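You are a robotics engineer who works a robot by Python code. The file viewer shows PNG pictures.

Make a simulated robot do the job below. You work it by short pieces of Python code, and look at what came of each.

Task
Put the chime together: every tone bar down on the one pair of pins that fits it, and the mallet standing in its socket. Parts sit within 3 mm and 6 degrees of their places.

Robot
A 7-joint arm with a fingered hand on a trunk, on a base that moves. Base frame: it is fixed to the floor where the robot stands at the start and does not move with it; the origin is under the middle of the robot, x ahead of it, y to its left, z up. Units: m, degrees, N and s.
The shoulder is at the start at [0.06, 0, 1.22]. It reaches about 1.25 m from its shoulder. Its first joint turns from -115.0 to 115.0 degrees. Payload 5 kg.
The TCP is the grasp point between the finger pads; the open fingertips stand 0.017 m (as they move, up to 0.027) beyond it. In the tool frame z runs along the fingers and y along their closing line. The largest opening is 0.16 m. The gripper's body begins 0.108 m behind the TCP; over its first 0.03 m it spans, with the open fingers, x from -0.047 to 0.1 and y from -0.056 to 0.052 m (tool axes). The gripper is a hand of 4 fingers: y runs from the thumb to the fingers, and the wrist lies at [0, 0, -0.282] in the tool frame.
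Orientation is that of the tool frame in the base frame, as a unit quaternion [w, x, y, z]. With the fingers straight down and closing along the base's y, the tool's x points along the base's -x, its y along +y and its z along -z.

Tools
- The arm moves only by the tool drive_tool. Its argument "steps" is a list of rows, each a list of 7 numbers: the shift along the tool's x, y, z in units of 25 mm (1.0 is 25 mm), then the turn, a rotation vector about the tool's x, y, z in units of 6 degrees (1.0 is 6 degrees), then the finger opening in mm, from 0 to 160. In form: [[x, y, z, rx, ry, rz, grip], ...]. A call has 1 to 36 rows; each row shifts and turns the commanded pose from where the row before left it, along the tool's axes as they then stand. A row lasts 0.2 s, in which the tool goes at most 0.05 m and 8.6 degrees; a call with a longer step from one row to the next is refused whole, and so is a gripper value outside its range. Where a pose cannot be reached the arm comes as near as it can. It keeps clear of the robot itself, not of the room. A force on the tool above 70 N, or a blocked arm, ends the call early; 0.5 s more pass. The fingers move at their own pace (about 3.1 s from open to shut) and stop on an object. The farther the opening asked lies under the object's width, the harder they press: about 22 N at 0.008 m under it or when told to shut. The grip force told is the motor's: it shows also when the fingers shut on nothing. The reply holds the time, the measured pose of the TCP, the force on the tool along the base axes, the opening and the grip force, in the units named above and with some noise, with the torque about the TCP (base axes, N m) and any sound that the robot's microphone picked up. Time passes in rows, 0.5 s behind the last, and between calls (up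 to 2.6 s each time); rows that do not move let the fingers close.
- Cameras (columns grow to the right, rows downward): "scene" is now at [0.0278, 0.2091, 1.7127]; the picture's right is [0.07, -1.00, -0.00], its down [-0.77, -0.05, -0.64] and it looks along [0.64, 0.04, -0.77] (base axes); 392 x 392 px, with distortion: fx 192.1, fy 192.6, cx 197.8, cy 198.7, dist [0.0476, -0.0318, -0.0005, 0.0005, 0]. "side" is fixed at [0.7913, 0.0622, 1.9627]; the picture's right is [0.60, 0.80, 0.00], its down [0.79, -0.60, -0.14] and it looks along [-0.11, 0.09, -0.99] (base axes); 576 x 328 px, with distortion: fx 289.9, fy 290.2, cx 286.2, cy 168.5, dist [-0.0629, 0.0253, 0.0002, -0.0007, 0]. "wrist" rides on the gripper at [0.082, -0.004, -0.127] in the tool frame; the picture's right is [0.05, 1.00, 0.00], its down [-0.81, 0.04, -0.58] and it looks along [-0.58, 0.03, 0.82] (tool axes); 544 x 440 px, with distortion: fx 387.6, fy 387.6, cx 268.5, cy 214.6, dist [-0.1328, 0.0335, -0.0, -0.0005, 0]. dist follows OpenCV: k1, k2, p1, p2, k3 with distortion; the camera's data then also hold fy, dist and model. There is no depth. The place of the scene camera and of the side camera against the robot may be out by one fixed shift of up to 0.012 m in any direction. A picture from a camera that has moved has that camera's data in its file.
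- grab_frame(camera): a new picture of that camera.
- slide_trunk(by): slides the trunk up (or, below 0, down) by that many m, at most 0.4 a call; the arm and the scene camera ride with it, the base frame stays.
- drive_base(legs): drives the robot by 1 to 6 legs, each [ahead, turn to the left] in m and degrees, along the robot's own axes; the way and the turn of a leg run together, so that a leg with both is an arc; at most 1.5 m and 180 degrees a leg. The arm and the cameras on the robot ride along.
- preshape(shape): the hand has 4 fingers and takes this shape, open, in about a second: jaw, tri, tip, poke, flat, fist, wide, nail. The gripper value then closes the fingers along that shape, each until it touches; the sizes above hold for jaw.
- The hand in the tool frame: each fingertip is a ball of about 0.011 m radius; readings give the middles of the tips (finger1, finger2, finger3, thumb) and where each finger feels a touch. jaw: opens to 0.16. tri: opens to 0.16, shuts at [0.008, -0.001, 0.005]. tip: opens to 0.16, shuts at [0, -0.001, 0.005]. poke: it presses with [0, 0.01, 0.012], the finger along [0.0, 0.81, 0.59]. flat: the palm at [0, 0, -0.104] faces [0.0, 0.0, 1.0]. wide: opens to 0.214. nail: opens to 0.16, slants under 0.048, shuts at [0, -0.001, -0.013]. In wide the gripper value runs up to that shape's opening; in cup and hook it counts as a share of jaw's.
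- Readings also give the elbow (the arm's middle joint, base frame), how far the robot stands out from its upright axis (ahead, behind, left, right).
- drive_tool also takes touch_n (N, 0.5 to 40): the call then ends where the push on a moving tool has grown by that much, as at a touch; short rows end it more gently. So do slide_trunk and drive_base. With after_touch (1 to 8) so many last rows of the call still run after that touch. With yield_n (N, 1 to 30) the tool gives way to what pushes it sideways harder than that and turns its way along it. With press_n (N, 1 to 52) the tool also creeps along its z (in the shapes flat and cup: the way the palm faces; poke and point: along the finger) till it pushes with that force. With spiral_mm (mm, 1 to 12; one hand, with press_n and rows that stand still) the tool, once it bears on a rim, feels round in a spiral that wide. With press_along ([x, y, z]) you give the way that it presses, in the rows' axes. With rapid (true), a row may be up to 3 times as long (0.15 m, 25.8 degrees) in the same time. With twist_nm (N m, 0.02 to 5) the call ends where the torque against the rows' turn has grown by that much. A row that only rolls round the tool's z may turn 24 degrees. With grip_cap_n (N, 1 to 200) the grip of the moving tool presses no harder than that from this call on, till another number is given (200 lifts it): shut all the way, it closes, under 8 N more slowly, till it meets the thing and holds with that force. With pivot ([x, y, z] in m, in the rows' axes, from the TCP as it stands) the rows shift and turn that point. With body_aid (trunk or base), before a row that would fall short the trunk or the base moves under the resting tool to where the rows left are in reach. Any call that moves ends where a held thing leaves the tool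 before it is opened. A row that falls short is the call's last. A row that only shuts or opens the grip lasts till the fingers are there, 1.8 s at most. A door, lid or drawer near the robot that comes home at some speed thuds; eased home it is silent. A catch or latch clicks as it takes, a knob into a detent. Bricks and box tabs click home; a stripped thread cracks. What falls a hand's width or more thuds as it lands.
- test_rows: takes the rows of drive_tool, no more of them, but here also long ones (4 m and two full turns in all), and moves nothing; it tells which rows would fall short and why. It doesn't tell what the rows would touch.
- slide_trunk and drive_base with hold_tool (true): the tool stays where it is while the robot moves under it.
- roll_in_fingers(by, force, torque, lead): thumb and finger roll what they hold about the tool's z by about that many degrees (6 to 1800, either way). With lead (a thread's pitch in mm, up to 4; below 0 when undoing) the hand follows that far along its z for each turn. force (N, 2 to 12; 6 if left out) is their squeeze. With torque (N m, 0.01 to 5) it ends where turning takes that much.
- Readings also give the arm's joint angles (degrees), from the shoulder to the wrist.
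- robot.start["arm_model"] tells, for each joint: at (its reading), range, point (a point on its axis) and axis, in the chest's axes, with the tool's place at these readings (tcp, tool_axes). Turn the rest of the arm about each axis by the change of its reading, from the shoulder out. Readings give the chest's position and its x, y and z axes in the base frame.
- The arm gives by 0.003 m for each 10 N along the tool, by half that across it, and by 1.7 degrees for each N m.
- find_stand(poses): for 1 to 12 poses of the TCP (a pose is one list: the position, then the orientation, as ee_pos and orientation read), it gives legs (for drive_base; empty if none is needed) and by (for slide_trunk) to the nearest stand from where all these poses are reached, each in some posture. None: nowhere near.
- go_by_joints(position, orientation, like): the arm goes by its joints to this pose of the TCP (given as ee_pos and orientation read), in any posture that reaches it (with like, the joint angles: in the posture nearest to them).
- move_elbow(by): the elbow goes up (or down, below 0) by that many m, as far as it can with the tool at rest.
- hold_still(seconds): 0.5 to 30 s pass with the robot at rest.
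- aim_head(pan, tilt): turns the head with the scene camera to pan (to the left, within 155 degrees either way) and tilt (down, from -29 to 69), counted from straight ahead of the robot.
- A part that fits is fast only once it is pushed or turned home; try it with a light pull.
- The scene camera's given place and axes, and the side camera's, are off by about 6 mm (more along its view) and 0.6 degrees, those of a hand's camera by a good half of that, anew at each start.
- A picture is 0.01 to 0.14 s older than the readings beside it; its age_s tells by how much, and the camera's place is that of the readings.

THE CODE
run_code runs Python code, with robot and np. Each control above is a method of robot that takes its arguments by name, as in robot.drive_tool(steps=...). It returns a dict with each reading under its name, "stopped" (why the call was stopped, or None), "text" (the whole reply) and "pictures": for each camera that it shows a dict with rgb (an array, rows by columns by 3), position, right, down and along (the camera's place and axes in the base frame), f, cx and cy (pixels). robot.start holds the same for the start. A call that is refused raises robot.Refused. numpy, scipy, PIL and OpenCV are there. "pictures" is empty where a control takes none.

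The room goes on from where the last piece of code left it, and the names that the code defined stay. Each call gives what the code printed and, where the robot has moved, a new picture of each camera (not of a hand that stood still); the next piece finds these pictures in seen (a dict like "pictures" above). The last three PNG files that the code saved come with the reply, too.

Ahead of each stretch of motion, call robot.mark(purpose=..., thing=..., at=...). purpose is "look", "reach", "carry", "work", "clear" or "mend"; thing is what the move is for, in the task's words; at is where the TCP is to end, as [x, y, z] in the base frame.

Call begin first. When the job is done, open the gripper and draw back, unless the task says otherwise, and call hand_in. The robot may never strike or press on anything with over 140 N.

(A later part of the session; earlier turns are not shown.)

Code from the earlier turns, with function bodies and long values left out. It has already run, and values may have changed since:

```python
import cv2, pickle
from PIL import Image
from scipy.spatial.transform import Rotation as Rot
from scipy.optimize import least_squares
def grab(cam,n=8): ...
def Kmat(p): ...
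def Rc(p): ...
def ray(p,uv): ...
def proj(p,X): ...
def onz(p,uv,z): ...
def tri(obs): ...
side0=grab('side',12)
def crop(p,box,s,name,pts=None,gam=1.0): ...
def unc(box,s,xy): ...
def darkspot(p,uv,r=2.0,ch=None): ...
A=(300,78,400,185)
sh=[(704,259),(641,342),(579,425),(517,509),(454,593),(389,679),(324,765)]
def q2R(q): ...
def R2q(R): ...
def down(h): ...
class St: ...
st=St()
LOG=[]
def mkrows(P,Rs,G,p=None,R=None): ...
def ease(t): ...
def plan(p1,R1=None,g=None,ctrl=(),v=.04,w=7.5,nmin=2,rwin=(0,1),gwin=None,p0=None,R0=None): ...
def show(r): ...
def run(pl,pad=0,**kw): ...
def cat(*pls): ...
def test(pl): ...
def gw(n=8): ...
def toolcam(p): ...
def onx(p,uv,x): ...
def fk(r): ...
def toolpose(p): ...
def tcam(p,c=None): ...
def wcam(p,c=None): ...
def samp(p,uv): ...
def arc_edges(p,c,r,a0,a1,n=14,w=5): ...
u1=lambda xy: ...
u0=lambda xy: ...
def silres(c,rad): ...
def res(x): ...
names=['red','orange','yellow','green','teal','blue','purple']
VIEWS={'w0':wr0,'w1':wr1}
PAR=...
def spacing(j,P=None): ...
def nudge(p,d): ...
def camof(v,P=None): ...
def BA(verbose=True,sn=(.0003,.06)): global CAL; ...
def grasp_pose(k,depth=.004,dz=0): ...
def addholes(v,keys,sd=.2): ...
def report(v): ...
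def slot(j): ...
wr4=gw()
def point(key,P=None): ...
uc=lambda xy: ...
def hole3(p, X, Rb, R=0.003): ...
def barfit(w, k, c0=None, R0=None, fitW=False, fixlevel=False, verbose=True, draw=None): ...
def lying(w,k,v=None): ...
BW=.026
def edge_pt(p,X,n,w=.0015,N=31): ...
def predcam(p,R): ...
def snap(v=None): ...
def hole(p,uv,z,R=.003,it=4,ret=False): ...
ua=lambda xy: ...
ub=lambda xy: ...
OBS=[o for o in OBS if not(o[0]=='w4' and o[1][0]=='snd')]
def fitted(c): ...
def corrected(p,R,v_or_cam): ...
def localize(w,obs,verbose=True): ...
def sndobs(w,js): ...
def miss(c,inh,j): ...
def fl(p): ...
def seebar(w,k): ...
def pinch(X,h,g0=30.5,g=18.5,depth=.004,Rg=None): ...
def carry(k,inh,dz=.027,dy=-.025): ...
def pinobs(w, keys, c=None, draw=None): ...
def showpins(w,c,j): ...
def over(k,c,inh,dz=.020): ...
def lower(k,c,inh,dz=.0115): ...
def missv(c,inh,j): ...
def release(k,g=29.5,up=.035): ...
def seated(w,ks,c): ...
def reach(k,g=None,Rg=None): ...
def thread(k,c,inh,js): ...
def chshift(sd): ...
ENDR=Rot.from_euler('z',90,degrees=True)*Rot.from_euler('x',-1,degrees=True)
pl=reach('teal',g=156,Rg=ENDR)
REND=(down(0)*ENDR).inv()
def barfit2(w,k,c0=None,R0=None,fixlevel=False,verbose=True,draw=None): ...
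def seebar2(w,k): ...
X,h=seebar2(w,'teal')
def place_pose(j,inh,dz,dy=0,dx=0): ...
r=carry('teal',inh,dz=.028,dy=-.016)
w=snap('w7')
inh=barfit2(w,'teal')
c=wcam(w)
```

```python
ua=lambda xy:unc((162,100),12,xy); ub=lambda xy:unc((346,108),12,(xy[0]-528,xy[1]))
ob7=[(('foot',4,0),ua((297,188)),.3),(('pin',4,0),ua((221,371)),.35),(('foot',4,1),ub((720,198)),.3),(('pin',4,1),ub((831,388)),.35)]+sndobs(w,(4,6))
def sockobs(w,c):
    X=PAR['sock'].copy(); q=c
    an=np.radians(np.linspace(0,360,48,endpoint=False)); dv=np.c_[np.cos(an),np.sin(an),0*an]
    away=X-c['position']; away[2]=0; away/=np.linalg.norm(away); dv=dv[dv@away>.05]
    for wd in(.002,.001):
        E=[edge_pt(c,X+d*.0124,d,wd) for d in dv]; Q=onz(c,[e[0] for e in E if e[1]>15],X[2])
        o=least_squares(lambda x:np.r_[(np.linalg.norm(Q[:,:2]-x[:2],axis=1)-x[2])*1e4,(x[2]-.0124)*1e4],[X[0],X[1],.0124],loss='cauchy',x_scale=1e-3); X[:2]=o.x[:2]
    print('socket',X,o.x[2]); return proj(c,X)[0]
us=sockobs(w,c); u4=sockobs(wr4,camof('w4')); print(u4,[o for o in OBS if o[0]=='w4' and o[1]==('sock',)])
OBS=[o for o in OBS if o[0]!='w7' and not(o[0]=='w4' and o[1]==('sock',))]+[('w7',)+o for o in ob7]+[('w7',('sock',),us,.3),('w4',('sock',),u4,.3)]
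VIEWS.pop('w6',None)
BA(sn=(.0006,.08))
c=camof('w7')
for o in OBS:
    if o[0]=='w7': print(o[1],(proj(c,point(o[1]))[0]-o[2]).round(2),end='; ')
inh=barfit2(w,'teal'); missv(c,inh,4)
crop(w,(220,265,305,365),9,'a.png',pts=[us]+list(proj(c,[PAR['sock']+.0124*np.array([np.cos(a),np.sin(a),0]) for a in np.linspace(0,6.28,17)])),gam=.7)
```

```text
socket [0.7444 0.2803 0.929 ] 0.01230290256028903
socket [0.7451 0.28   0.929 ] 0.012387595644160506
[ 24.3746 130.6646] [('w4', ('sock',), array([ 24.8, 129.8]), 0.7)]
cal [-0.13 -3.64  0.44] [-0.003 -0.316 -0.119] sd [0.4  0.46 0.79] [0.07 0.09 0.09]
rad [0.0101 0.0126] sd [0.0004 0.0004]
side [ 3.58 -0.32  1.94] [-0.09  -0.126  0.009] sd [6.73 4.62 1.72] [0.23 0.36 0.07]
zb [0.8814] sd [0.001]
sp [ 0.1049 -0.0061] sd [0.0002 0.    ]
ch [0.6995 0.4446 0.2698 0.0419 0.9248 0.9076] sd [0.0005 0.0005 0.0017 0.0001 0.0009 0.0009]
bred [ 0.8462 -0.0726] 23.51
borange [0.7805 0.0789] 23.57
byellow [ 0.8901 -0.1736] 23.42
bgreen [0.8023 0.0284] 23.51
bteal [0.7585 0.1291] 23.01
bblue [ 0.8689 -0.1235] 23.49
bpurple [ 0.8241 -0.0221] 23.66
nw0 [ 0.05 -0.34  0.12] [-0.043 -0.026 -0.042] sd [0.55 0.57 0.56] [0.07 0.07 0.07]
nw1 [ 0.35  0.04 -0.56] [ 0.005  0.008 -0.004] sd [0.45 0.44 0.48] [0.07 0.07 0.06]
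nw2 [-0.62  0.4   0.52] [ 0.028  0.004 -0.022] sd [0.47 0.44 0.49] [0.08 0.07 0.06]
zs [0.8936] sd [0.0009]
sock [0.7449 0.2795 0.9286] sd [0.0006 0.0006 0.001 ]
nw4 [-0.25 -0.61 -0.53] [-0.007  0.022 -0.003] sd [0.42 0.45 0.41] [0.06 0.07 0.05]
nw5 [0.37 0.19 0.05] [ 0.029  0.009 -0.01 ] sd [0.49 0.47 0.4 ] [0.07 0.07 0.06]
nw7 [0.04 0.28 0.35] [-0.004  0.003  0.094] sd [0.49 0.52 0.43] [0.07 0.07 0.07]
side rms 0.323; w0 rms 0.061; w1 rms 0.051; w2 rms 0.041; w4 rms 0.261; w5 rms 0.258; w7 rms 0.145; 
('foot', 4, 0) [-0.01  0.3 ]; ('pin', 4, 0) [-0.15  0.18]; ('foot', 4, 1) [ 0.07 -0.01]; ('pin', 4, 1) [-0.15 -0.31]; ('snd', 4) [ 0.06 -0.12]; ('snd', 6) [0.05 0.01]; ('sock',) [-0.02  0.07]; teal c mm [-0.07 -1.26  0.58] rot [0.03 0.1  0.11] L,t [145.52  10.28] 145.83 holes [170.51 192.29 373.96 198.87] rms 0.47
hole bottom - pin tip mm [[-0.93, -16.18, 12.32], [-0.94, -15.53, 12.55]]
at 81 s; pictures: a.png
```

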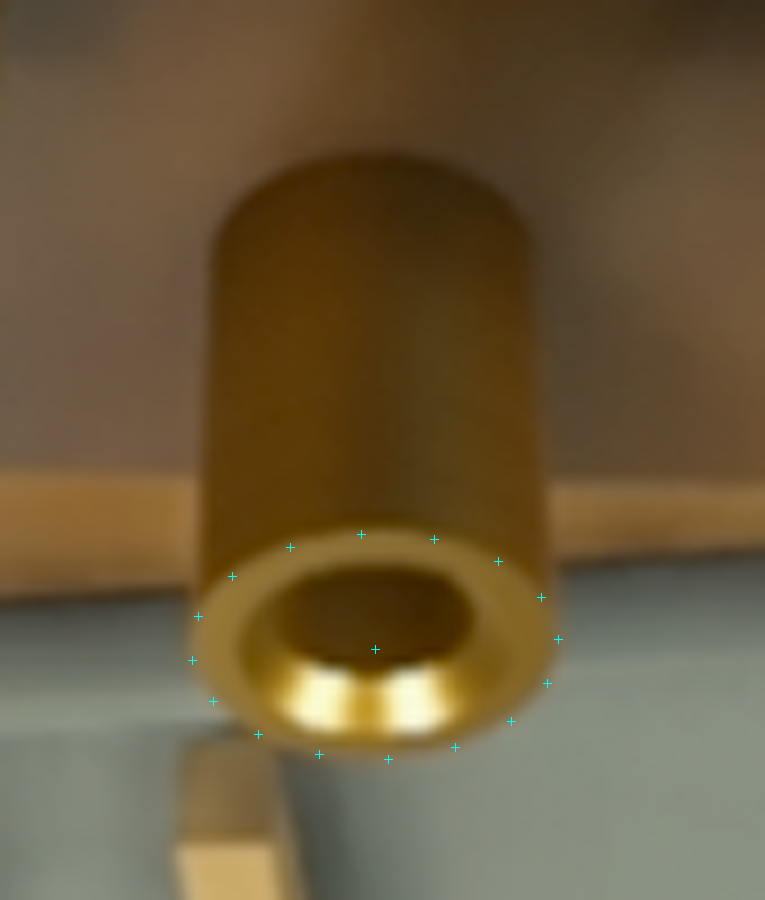

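```python
def endobs(w,js):
    c=wcam(w); ob=sndobs(w,js); return ob+[(('sock',),sockobs(w,c),.3)]
def thread2(k,c,inh,js):
    j=names.index(k); over(k,c,inh,dz=.021)
    w=snap(); inh=barfit2(w,k); c=localize(w,endobs(w,js)); m=missv(c,inh,j)
    crop(w,(60,0,500,380),2.4,'b.png',pts=proj(c,[point((a,jj,i)) for a in('pin','foot') for jj in range(7) for i in(0,1)]),gam=.7)
    if abs(m[:,:2]).max()<1.5:
        p,R=corrected(*place_pose(j,inh,.0),c)
        r=run(plan(p,R,v=.005),touch_n=3.5,pad=3); print('mean F',r.get('mean force'),r['fingertips'],r.get('touch'))
        w=snap(); inh=barfit2(w,k); c=localize(w,endobs(w,js)); m=missv(c,inh,j)
        crop(w,(60,0,500,380),2.4,'a.png',gam=.7)
    return w,c,inh
w,c,inh=thread2('teal',c,inh,(6,))
```

```text
t 82.1 pos [0.7107, 0.4054, 0.9378] dpos mm [-1.9  0.1  0.3] drot [-0.01 -0.1   0.08] F [0.0, 0.0, -1.3] M [0.01, -0.03, -0.01] gap 0.1437 gf 14.7 stop None
teal c mm [-0.08 -1.26  0.6 ] rot [-0.    0.11  0.11] L,t [145.52  10.31] 145.83 holes [170.52 192.27 373.94 198.9 ] rms 0.47
socket [0.7445 0.2801 0.9286] 0.012424699139495168
nudge [ 0.1  -1.04 -0.03] [-0.02  0.02  0.03] res [[-0.23, 0.16], [0.64, -0.31]]
hole bottom - pin tip mm [[-0.14, -0.34, 2.86], [-0.14, -0.8, 2.57]]
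t 84.1 pos [0.7125, 0.4051, 0.917] dpos mm [-0.1 -0.8 -0.6] drot [-0.13  0.08  0.16] F [-1.2, -0.9, -1.4] M [0.02, -0.01, -0.01] gap 0.1429 gf 13.9 stop None
mean F [-0.85, -0.4, -0.57] [[0.0304, 0.0946, 0.0043], [-0.0006, 0.0785, 0.0062], [-0.0307, 0.0953, 0.0048], [-0.0001, -0.0841, 0.0049]] [None, [0.0002, 0.072, 0.0048], None, [0.0, -0.0736, 0.002]]
teal c mm [-0.25 -0.84  0.23] rot [1.   0.01 0.1 ] L,t [145.4   10.52] 145.83 holes [171.46 193.09 375.13 200.04] rms 0.52
socket [0.745  0.2793 0.9286] 0.01199978468159837
nudge [ 0.58 -1.16 -0.38] [ 0.01 -0.02 -0.02] res [[0.16, 0.26], [-0.38, -0.67]]
hole bottom - pin tip mm [[0.85, -0.15, -17.22], [0.85, 0.13, -17.28]]
at 84 s; pictures: scene, wrist, side, b.png, a.png
```

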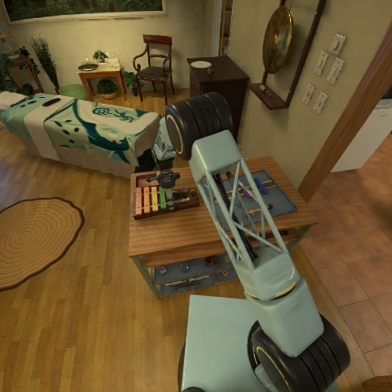

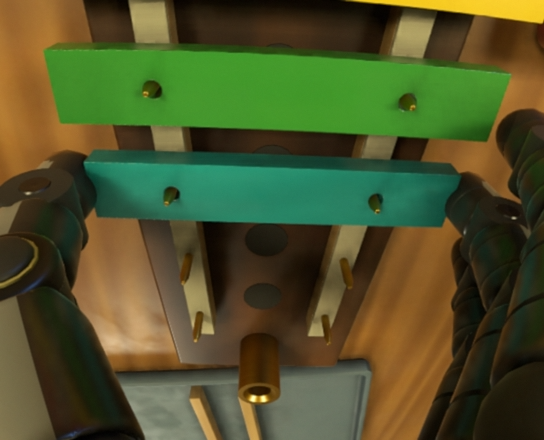

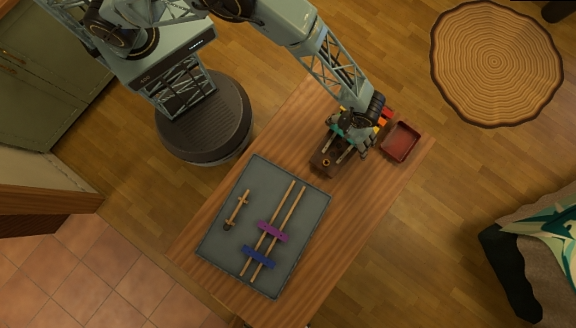

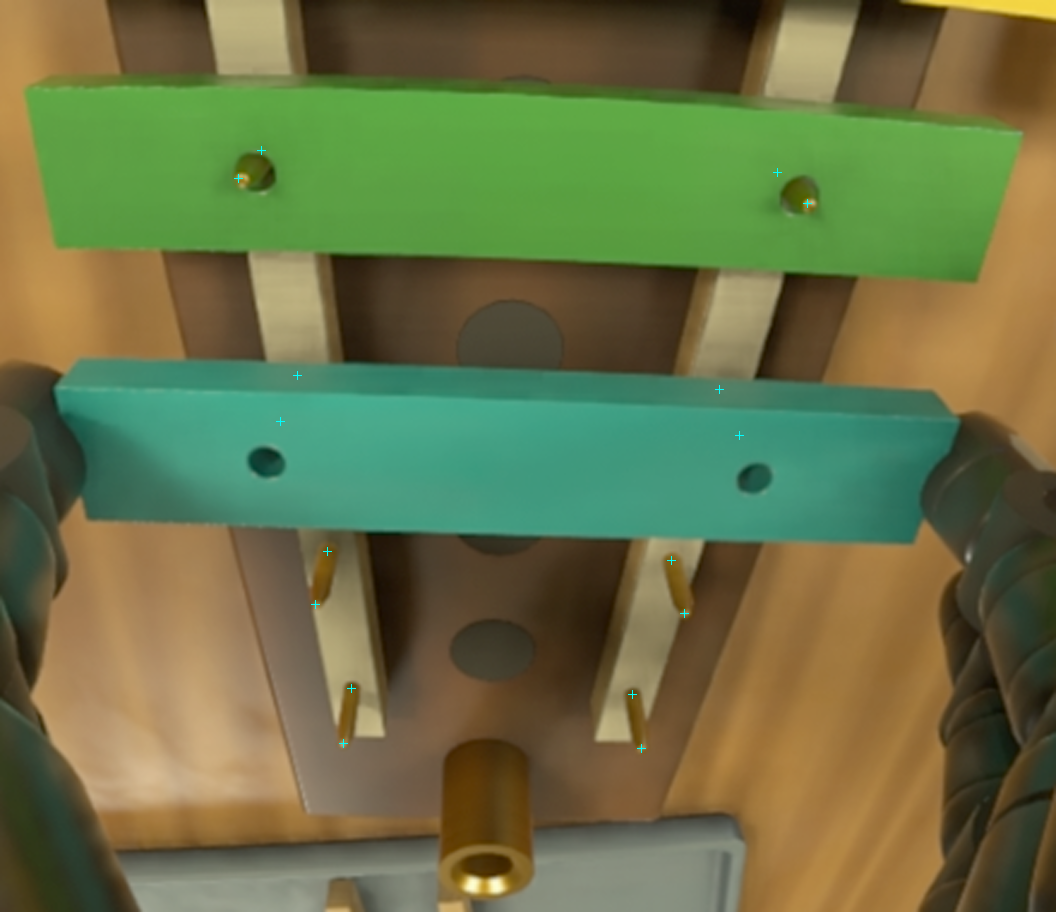

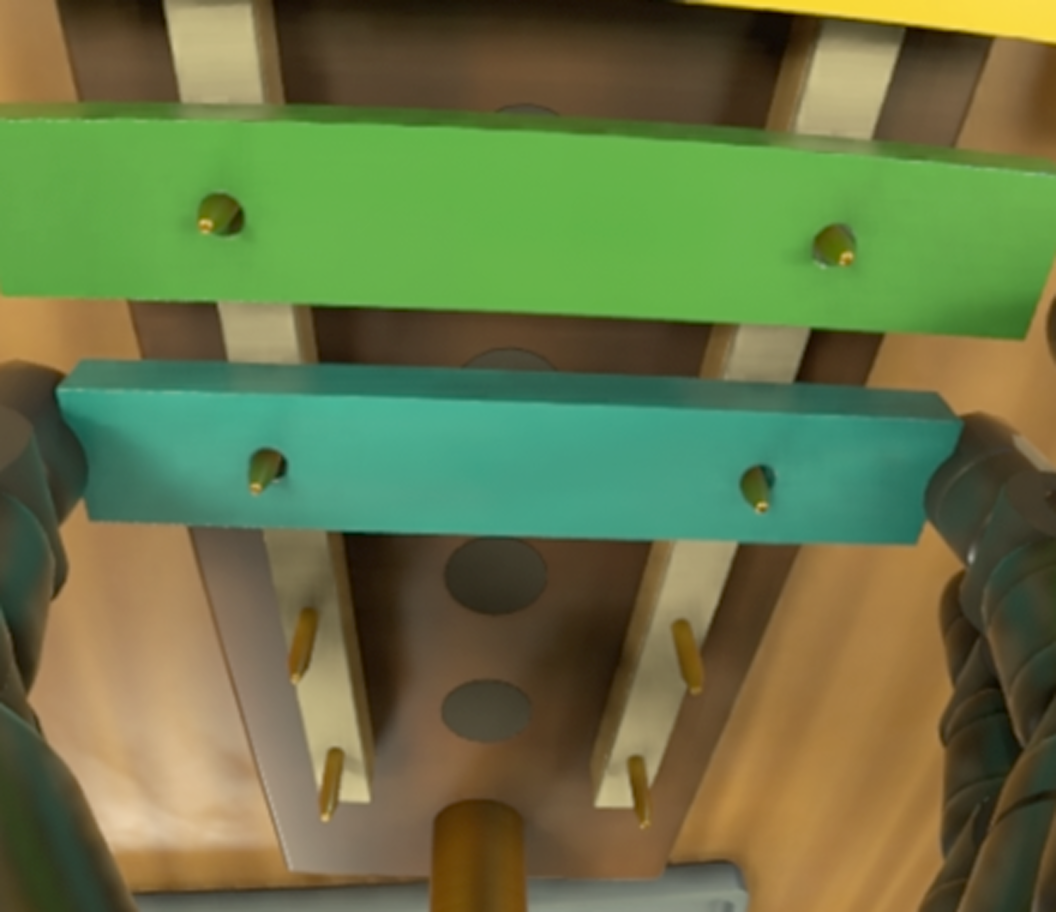

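```python
r=release('teal',g=156,up=.04)
w=snap(); crop(w,(60,0,500,380),2.4,'c.png',gam=.7)
r=run(reach('blue',g=146,Rg=ENDR),pad=2)
w=snap(); X,h=seebar2(w,'blue')
if np.linalg.norm(X[:2]-PAR['bblue'][:2])<.003 and abs(X[2]-.881)<.002:
    r=pinch(X,h,g=127,depth=.0045,Rg=ENDR)
    w=snap(); inh=barfit2(w,'blue',draw='a.png')
```

```text
t 86.7 pos [0.7119, 0.4059, 0.9573] dpos mm [-0.7 -0.  -0.3] drot [-0.13  0.08  0.16] F [1.4, -0.6, -0.5] M [-0.01, -0.03, 0.04] gap 0.1556 gf 0.1 stop None
18 rows
t 90.8 pos [0.8683, -0.1249, 0.9079] dpos mm [-0.8 -1.5  1.2] drot [ 0.21 -0.03 -0.13] F [-0.4, 0.0, -0.3] M [0.01, -0.02, 0.02] gap 0.1463 gf 0.0 stop None
blue c mm [ 2.97 -0.5  26.88] rot [ 0.   -0.03  0.1 ] L,t [134.65  10.  ] 134.79 holes [190.86 154.93 357.43 161.13] rms 0.24
bar via cmd [ 0.8679 -0.1207  0.8798] 23.61 model [ 0.8689 -0.1235] [0.8814] 23.49
t 94.5 pos [0.8687, -0.1221, 0.8796] dpos mm [ 0.6 -1.5 -1. ] drot [ 0.31 -0.09 -0.26] F [0.4, -0.3, 0.7] M [0.01, -0.04, 0.01] gap 0.1347 gf 13.6 stop None
[[0.0303, 0.1014, 0.0019], [0.0003, 0.0743, 0.007], [-0.03, 0.104, 0.001], [0.0, -0.0776, 0.0049]] [None, [0.0004, 0.0658, 0.008], None, [-0.0001, -0.069, 0.004]]
blue c mm [-0.49 -1.09 -0.1 ] rot [0.42 0.18 0.12] L,t [134.43  10.23] 134.79 holes [178.44 194.45 367.11 200.48] rms 0.33
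at 95 s; pictures: scene, wrist, side, c.png, b.png, a.png
```

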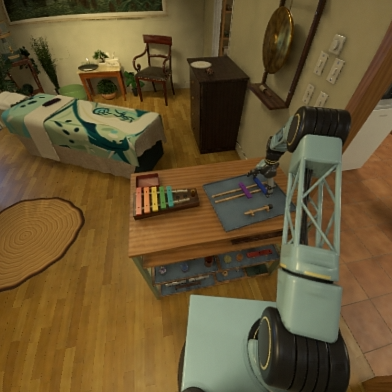

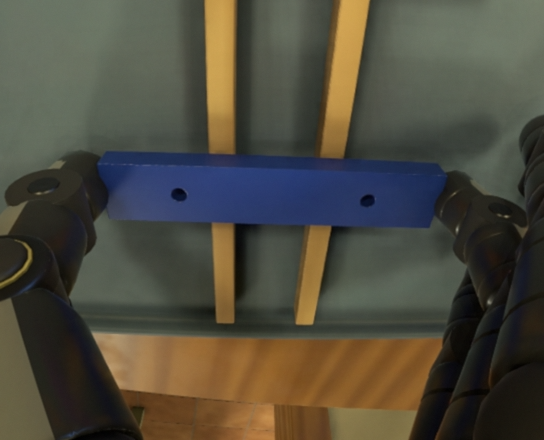

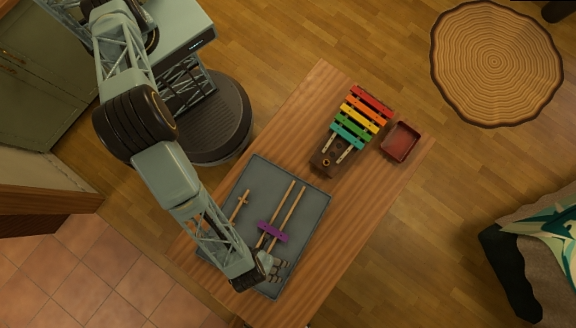

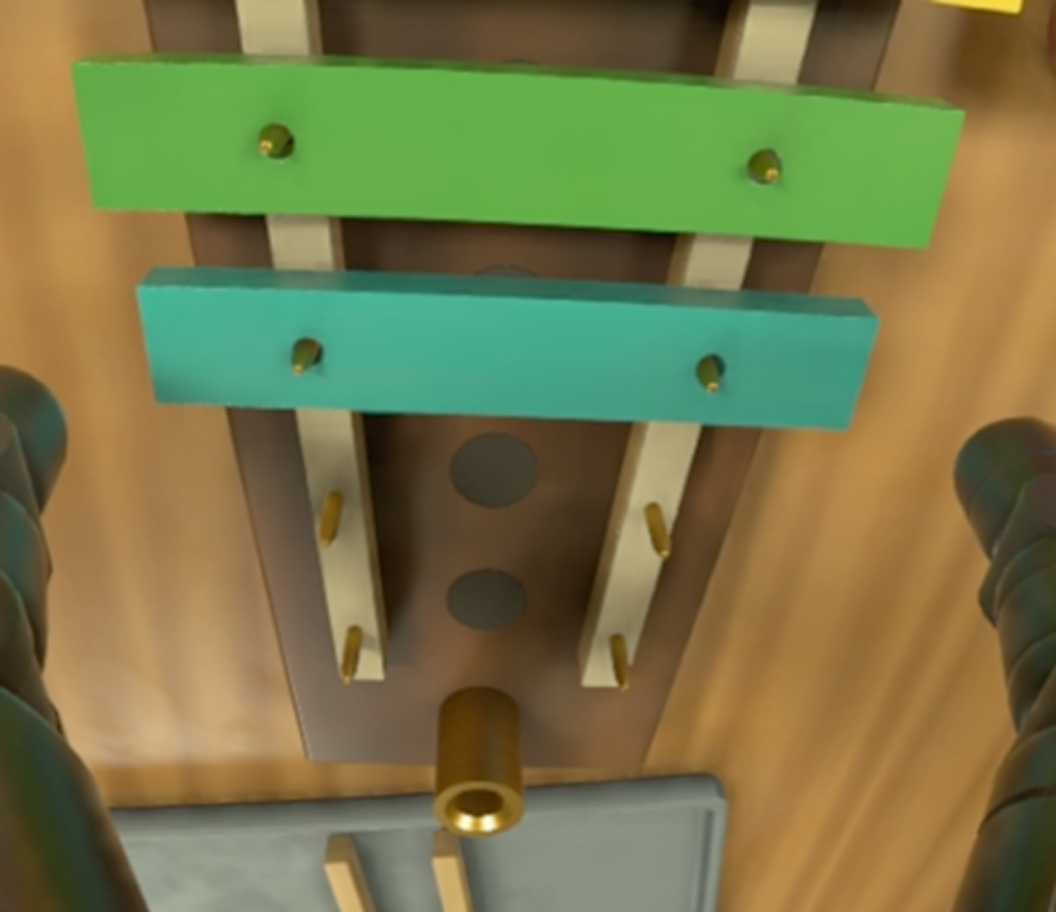

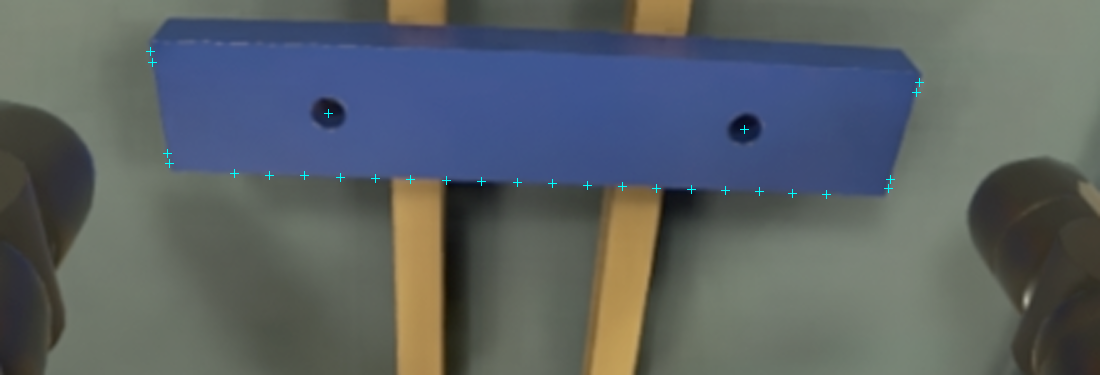

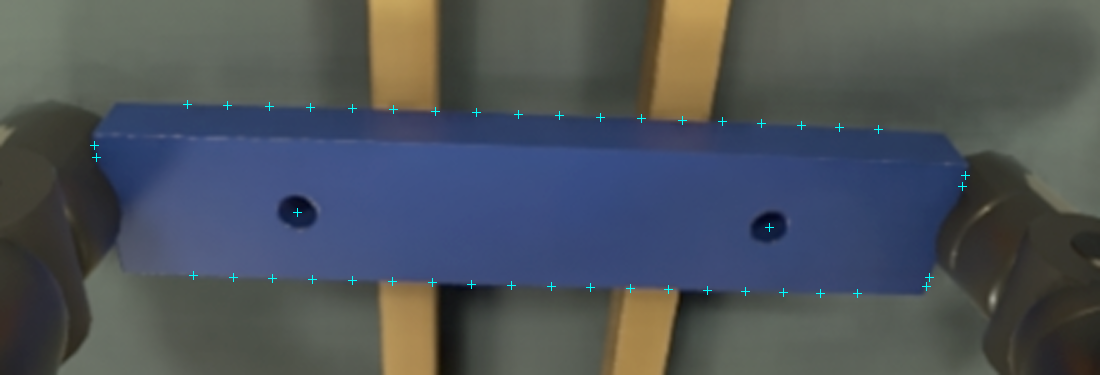

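```python
r=carry('blue',inh,dz=.028,dy=-.016); print(r['fingertips'])
w=snap(); inh=barfit2(w,'blue')
c=localize(w,endobs(w,(5,))); showpins(w,c,5); missv(c,inh,5)
```

```text
20 rows
t 99.3 pos [0.7269, 0.3488, 0.9445] dpos mm [-0.1 -0.4 -1. ] drot [-0.01  0.18 -0.07] F [0.3, -0.1, -0.3] M [0.01, -0.01, -0.03] gap 0.1348 gf 14.2 stop None
[[0.0297, 0.099, 0.0033], [0.0003, 0.0743, 0.007], [-0.0298, 0.1044, 0.0016], [0.0, -0.0776, 0.0049]]
blue c mm [-0.56 -0.98  0.32] rot [0.18 0.37 0.05] L,t [134.5   10.28] 134.79 holes [178.89 194.15 367.04 199.9 ] rms 0.4
socket [0.7447 0.2788 0.9286] 0.012042188532013843
nudge [ 0.87 -2.34 -2.48] [-0.01  0.01  0.05] res [[-0.11, 0.16], [0.35, -0.4]]
box (np.int64(164), np.int64(104), np.int64(208), np.int64(148))
box (np.int64(339), np.int64(111), np.int64(383), np.int64(155))
hole bottom - pin tip mm [[0.04, -17.63, 7.06], [0.04, -17.83, 6.62]]
at 99 s; pictures: scene, wrist, side, b.png, a.png
```

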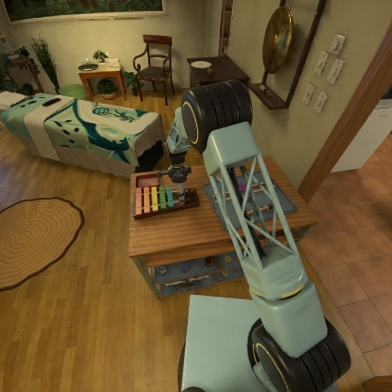

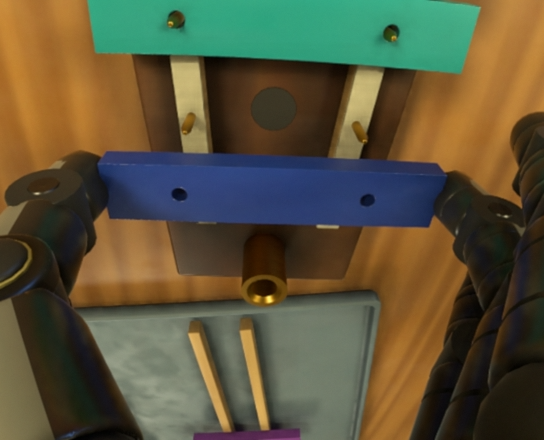

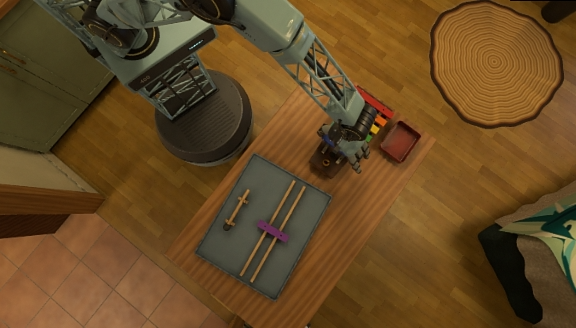

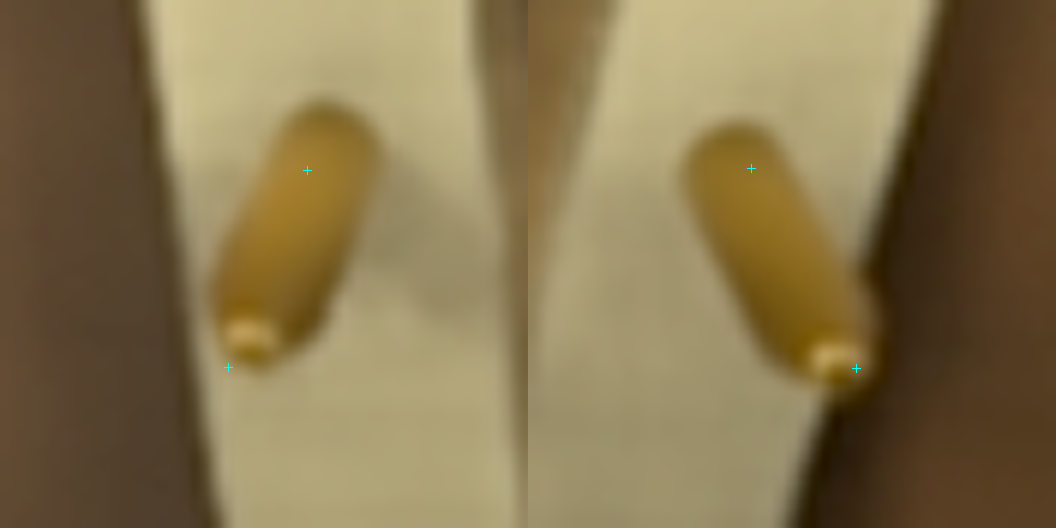

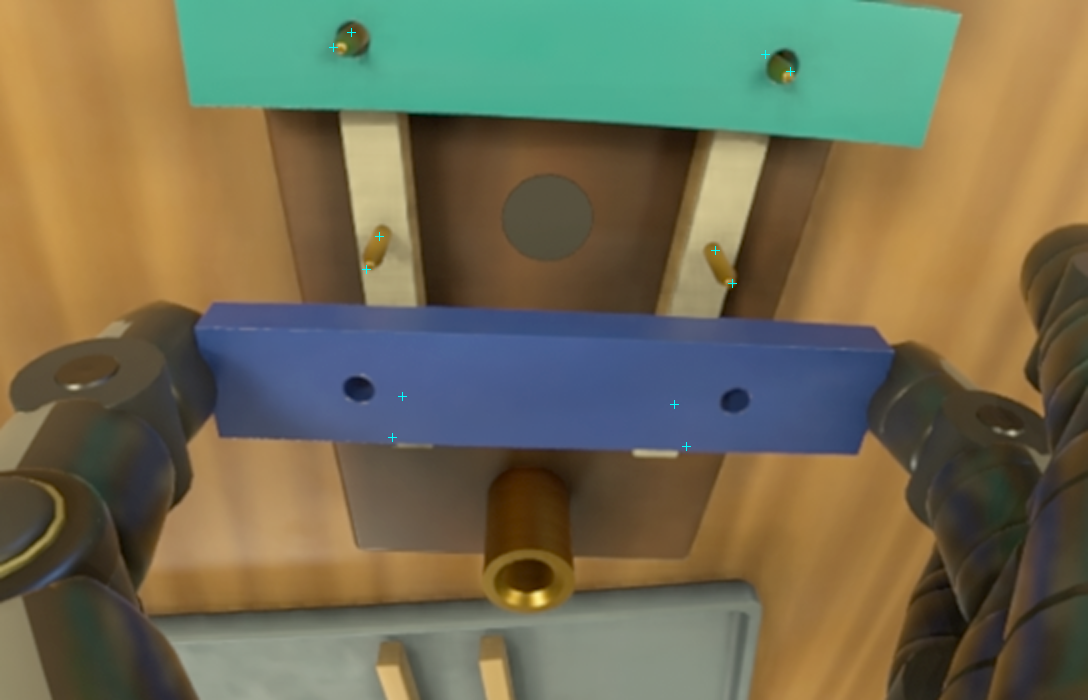

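```python
def localize(w,obs,verbose=True,sp=.0007,sr=(.07,.07,.07)):
    c0=wcam(w)
    X=[point(k) for k,u,s in obs]; U=np.array([u for k,u,s in obs]); sd=np.array([s for k,u,s in obs])[:,None]
    o=least_squares(lambda d:np.r_[((proj(nudge(c0,d),X)-U)/sd).ravel(),d[:3]/sp,d[3:]/np.radians(sr)],np.zeros(6),loss='soft_l1',f_scale=2,x_scale=.001)
    c=nudge(c0,o.x)
    if verbose: print('nudge',(o.x[:3]*1e3).round(2),np.degrees(o.x[3:]).round(2),'res',(proj(c,X)-U).round(2).tolist())
    return c
ua=lambda xy:unc((164,104),12,xy); ub=lambda xy:unc((339,111),12,(xy[0]-528,xy[1]))
ob=[(('foot',5,0),ua((328,151)),.3),(('pin',5,0),ua((250,342)),.35),(('foot',5,1),ub((735,170)),.3),(('pin',5,1),ub((838,366)),.35)]+sndobs(w,(5,))
c=localize(w,ob,sp=np.array([.003,.003,.0007]),sr=(.07,.07,1.))
us=sockobs(w,c); print(us,proj(c,PAR['sock']))
c=localize(w,ob+[(('sock',),us,.3)],sp=np.array([.003,.003,.0007]),sr=(.07,.07,1.))
print((fitted(c)[0]-st.p)*1e3,np.degrees((fitted(c)[1]*st.R.inv()).as_rotvec()))
missv(c,inh,5); showpins(w,c,5)
for r_ in LOG[-6:]:
    sdp=dict(r_['pictures']['side']); sdp['f32']=sdp['rgb'].astype(np.float32)
    print(r_['time_s'],r_['robot x, y, heading'],[ (darkspot(sdp,unc(A,10,q),rr,ch=0)-darkspot(side0,unc(A,10,q),rr,ch=0)).round(2) for q,rr in((sh[6],4.),((262,843),2.5))])
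```

```text
nudge [-0.34 -1.88  0.49] [0.01 0.   0.72] res [[-0.15, 0.13], [0.02, 0.15], [0.02, 0.08], [-0.1, 0.11], [0.1, -0.2]]
socket [0.7449 0.28   0.9286] 0.012547023187692057
[263.7262 290.2755] [[263.4878 290.9883]]
nudge [-0.34 -1.69  0.72] [-0.02 -0.    0.68] res [[-0.01, 0.13], [0.18, 0.15], [-0.09, -0.03], [-0.24, -0.02], [0.11, -0.25], [-0.1, 0.4]]
[ 0.0603 -0.5988 -0.2689] [-0.0342  0.1479  0.5384]
hole bottom - pin tip mm [[-0.03, -17.02, 10.28], [-0.04, -16.41, 9.84]]
box (np.int64(166), np.int64(102), np.int64(210), np.int64(146))
box (np.int64(338), np.int64(111), np.int64(382), np.int64(155))
Traceback (most recent call last):
  File "code44", line 17, in <module>
    sdp=dict(r_['pictures']['side']); sdp['f32']=sdp['rgb'].astype(np.float32)
             ~~~~~~~~~~~~~~^^^^^^^^
KeyError: 'side'
at 99 s; pictures: b.png, a.png
```

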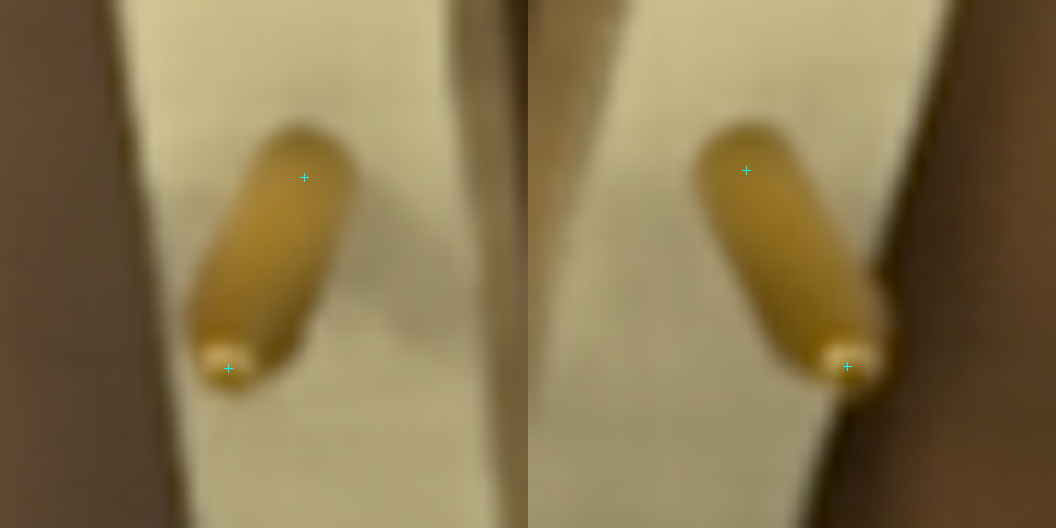

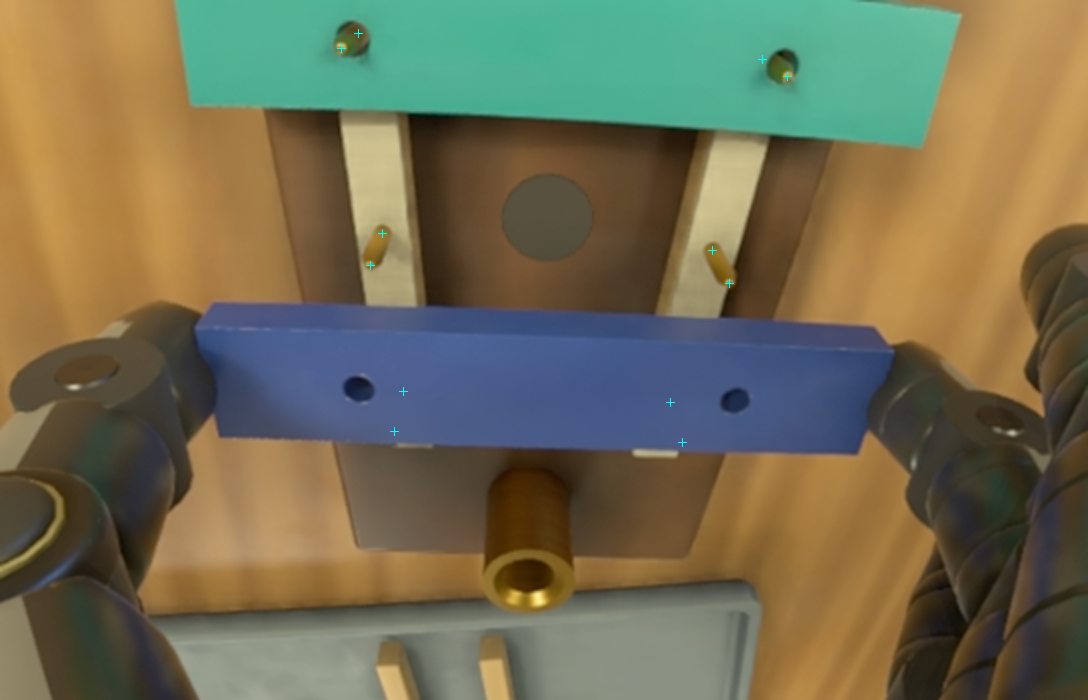

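```python
cprev=c; over('blue',c,inh,dz=.021)
def carried(w,cprev):
    # predict the camera from the last fitted view and the commanded move since
    t,R=fitted(cprev); p0,R0=cprev['cmd']; p1,R1=w['cmd']
    t1=t+(p1-p0); Rn=R*R0.inv()*R1
    q=tcam(w); q['position']=t1+Rn.apply(q['position'])
    for k in('right','down','along'): q[k]=Rn.apply(q[k])
    return q
def zoom(w,c,keys,name,s=12,h=18):
    pts=proj(c,[point((a,jj,i)) for a in('pin','foot') for jj in range(7) for i in(0,1)]); ims=[]; bx=[]
    a=(255*(w['rgb']/255.)**.7).astype(np.uint8)
    for k in keys:
        u=proj(c,point(k))[0].round().astype(int); u[1]=max(u[1],h); box=(u[0]-h,u[1]-h,u[0]+h,u[1]+h); bx.append(box)
        im=cv2.resize(a[box[1]:box[3],box[0]:box[2]],None,fx=s,fy=s,interpolation=cv2.INTER_CUBIC)
        for uu,vv in pts: cv2.drawMarker(im,(int(round((uu-box[0]+.5)*s-.5)),int(round((vv-box[1]+.5)*s-.5))),(0,255,255),cv2.MARKER_CROSS,9,1)
        ims.append(im)
    rows=[np.hstack(ims[i:i+2]) for i in range(0,len(ims),2)]; Image.fromarray(np.vstack(rows)).save(name)
    W_=2*h*s
    return lambda xy: unc(bx[int(xy[1]//W_)*2+int(xy[0]//W_)],s,(xy[0]%W_,xy[1]%W_))
w=snap(); inh=barfit2(w,'blue'); c=carried(w,cprev); missv(c,inh,5)
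uz=zoom(w,c,[('pin',4,0),('pin',4,1),('pin',6,0),('pin',6,1)],'b.png')
us=sockobs(w,c); print(us,proj(c,PAR['sock']))
```

```text
t 100.2 pos [0.7215, 0.3647, 0.9388] dpos mm [-1.1 -0.6 -0.4] drot [ 0.14  0.09 -0.17] F [-0.2, 0.3, -1.2] M [-0.01, 0.02, 0.03] gap 0.1347 gf 13.7 stop None
blue c mm [-0.55 -0.99  0.33] rot [0.13 0.37 0.06] L,t [134.52  10.28] 134.79 holes [178.88 194.11 367.02 199.85] rms 0.38
hole bottom - pin tip mm [[-0.01, -0.0, 3.74], [-0.01, 0.01, 3.73]]
socket [0.7459 0.2797 0.9286] 0.012413121922725659
[265.1352 320.5455] [[263.3624 320.4707]]
at 100 s; pictures: scene, wrist, side, b.png
```

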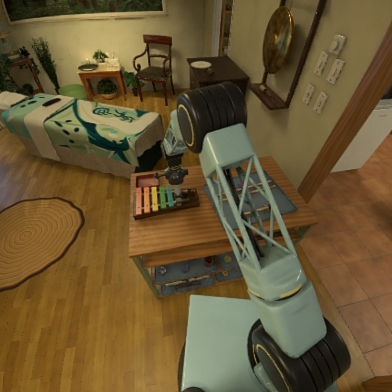

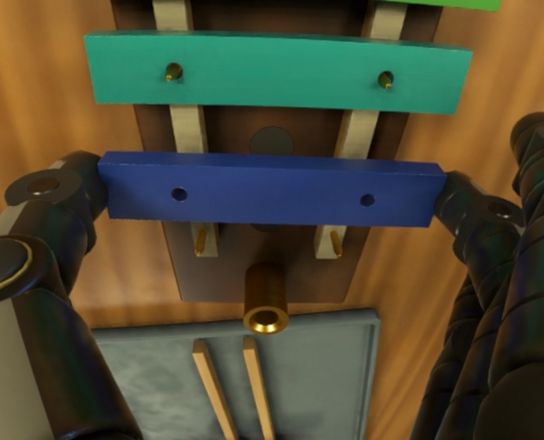

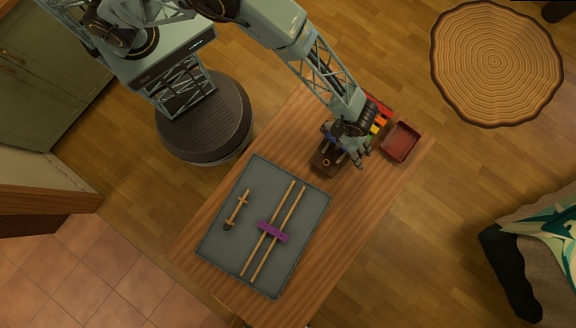

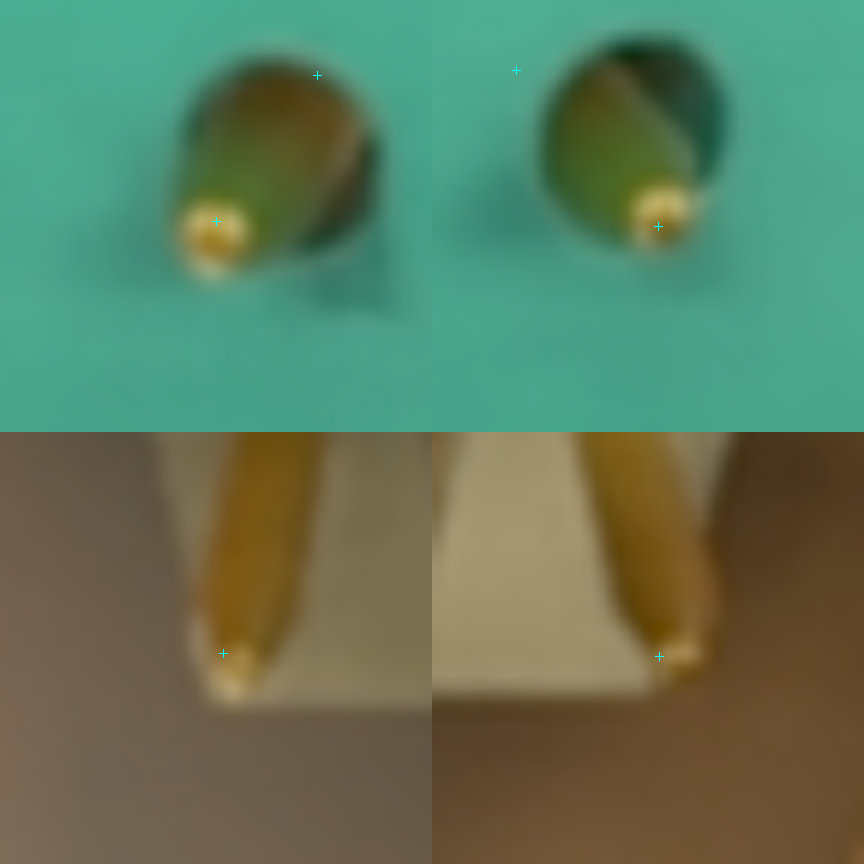

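```python
ob=[(('pin',4,0),uz((214,238)),.35),(('pin',4,1),uz((663,216)),.35),(('pin',6,0),uz((232,673)),.5),(('pin',6,1),uz((681,660)),.5),(('sock',),us,.4)]
c=localize(w,ob,sp=np.array([.002,.002,.001]),sr=(.1,.1,.6)); m=missv(c,inh,5)
def seat(k,c,inh):
    p,R=corrected(*place_pose(names.index(k),inh,.0),c)
    r=run(plan(p,R,v=.005),touch_n=3.5,pad=3); print('mean F',r.get('mean force'),r['fingertips'],r.get('touch'))
    w=snap(); barfit2(w,k); crop(w,(60,0,500,380),2.4,'a.png',gam=.7)
if abs(m[:,:2]).max()<1.5: seat('blue',c,inh)
```

```text
nudge [ 0.77  0.12 -0.29] [-0.03 -0.03  0.19] res [[-0.05, -0.14], [-0.09, 0.13], [0.53, -0.47], [-0.29, -0.25], [0.13, 0.66]]
hole bottom - pin tip mm [[-0.33, 0.3, 3.25], [-0.33, -0.3, 3.44]]
t 102.2 pos [0.723, 0.3643, 0.9172] dpos mm [ 0.1 -1.1 -1.4] drot [ 0.19 -0.04 -0.22] F [0.0, -0.5, -1.1] M [0.0, 0.0, 0.01] gap 0.1348 gf 13.9 stop None
mean F [0.21, 0.04, -1.17] [[0.0297, 0.099, 0.0033], [0.0003, 0.0743, 0.007], [-0.0298, 0.1044, 0.0016], [0.0009, -0.0775, 0.0047]] [None, [-0.0008, 0.0663, 0.0076], None, [0.0, -0.0683, 0.0051]]
blue c mm [-0.68 -0.88  0.22] rot [1.1  0.49 0.02] L,t [134.44  10.48] 134.79 holes [179.09 194.77 367.24 200.2 ] rms 0.55
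at 102 s; pictures: scene, wrist, side, a.png
```

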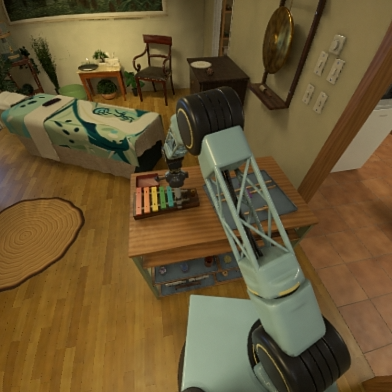

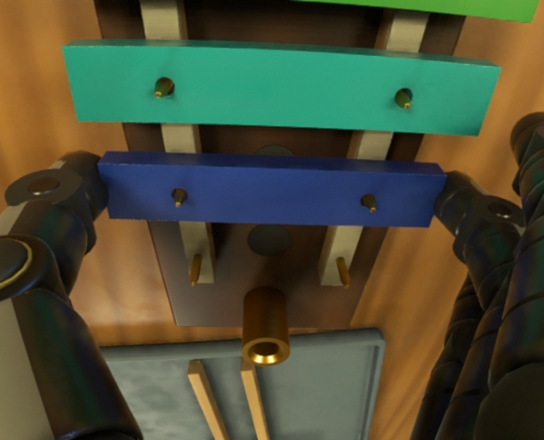

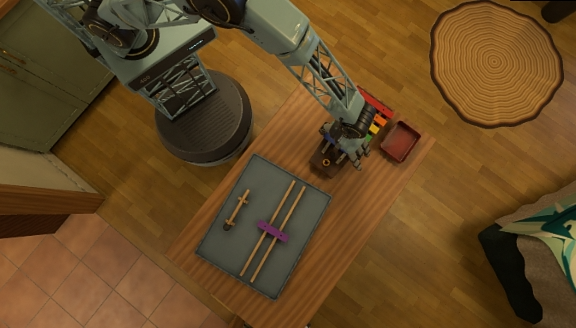

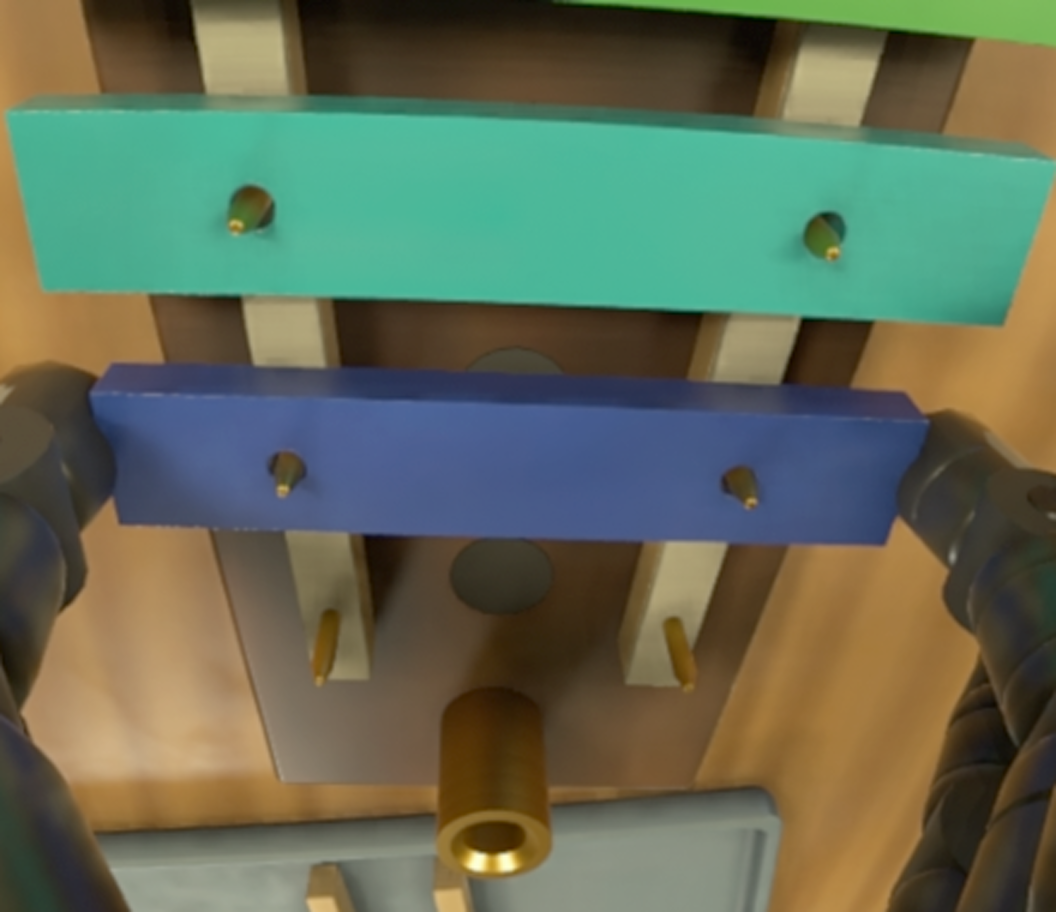

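```python
r=release('blue',g=145,up=.04)
w=snap(); crop(w,(60,0,500,380),2.4,'c.png',gam=.7); wblue=w
r=run(reach('purple',g=135,Rg=ENDR),pad=2)
w=snap(); X,h=seebar2(w,'purple'); wpur=w
if np.linalg.norm(X[:2]-PAR['bpurple'][:2])<.004 and abs(X[2]-.881)<.0025:
    r=pinch(X,h,g=116,depth=.004,Rg=ENDR)
    w=snap(); inh=barfit2(w,'purple',draw='a.png')
sd3=grab('side'); print([ (darkspot(sd3,unc(A,10,q),rr,ch=0)-darkspot(side0,unc(A,10,q),rr,ch=0)).round(2) for q,rr in((sh[6],4.),((262,843),2.5))])
```

```text
t 104.7 pos [0.722, 0.364, 0.9593] dpos mm [-0.9 -1.4  0.7] drot [ 0.19 -0.04 -0.22] F [0.4, 0.1, 0.3] M [0.01, 0.01, 0.02] gap 0.1449 gf 0.0 stop None
14 rows
t 107.9 pos [0.8246, -0.0239, 0.9055] dpos mm [ 0.3 -1.9 -1.2] drot [ 0.21 -0.03 -0.15] F [-0.1, 0.2, -0.3] M [0.0, -0.02, -0.02] gap 0.1353 gf 0.1 stop None
purple c mm [-1.02  0.65 25.79] rot [ 0.   -0.08 -0.22] L,t [123.51  10.36] 123.74 holes [200.32 163.98 352.14 170.34] rms 0.28
bar via cmd [ 0.8257 -0.0225  0.8809] 23.41 model [ 0.8241 -0.0221] [0.8814] 23.66
t 111.0 pos [0.8264, -0.0246, 0.8816] dpos mm [ 0.5 -2.2 -0.6] drot [ 0.05 -0.07  0.1 ] F [0.7, -0.3, 0.6] M [0.01, 0.05, 0.02] gap 0.1179 gf 5.8 stop None
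[[0.03, 0.1043, -0.0002], [-0.0002, 0.0673, 0.0076], [-0.0305, 0.1046, 0.0001], [0.0003, -0.0747, 0.0037]] [None, [0.0001, 0.0599, 0.0061], None, [0.0, -0.0641, 0.0031]]
purple c mm [-0.4  -2.14  1.15] rot [ 0.17 -0.01 -0.23] L,t [123.51  10.22] 123.74 holes [184.16 192.04 356.53 198.77] rms 0.27
[array([ 0.  , -0.44]), array([-0.04,  0.05])]
at 111 s; pictures: scene, wrist, side, c.png, b.png, a.png
```

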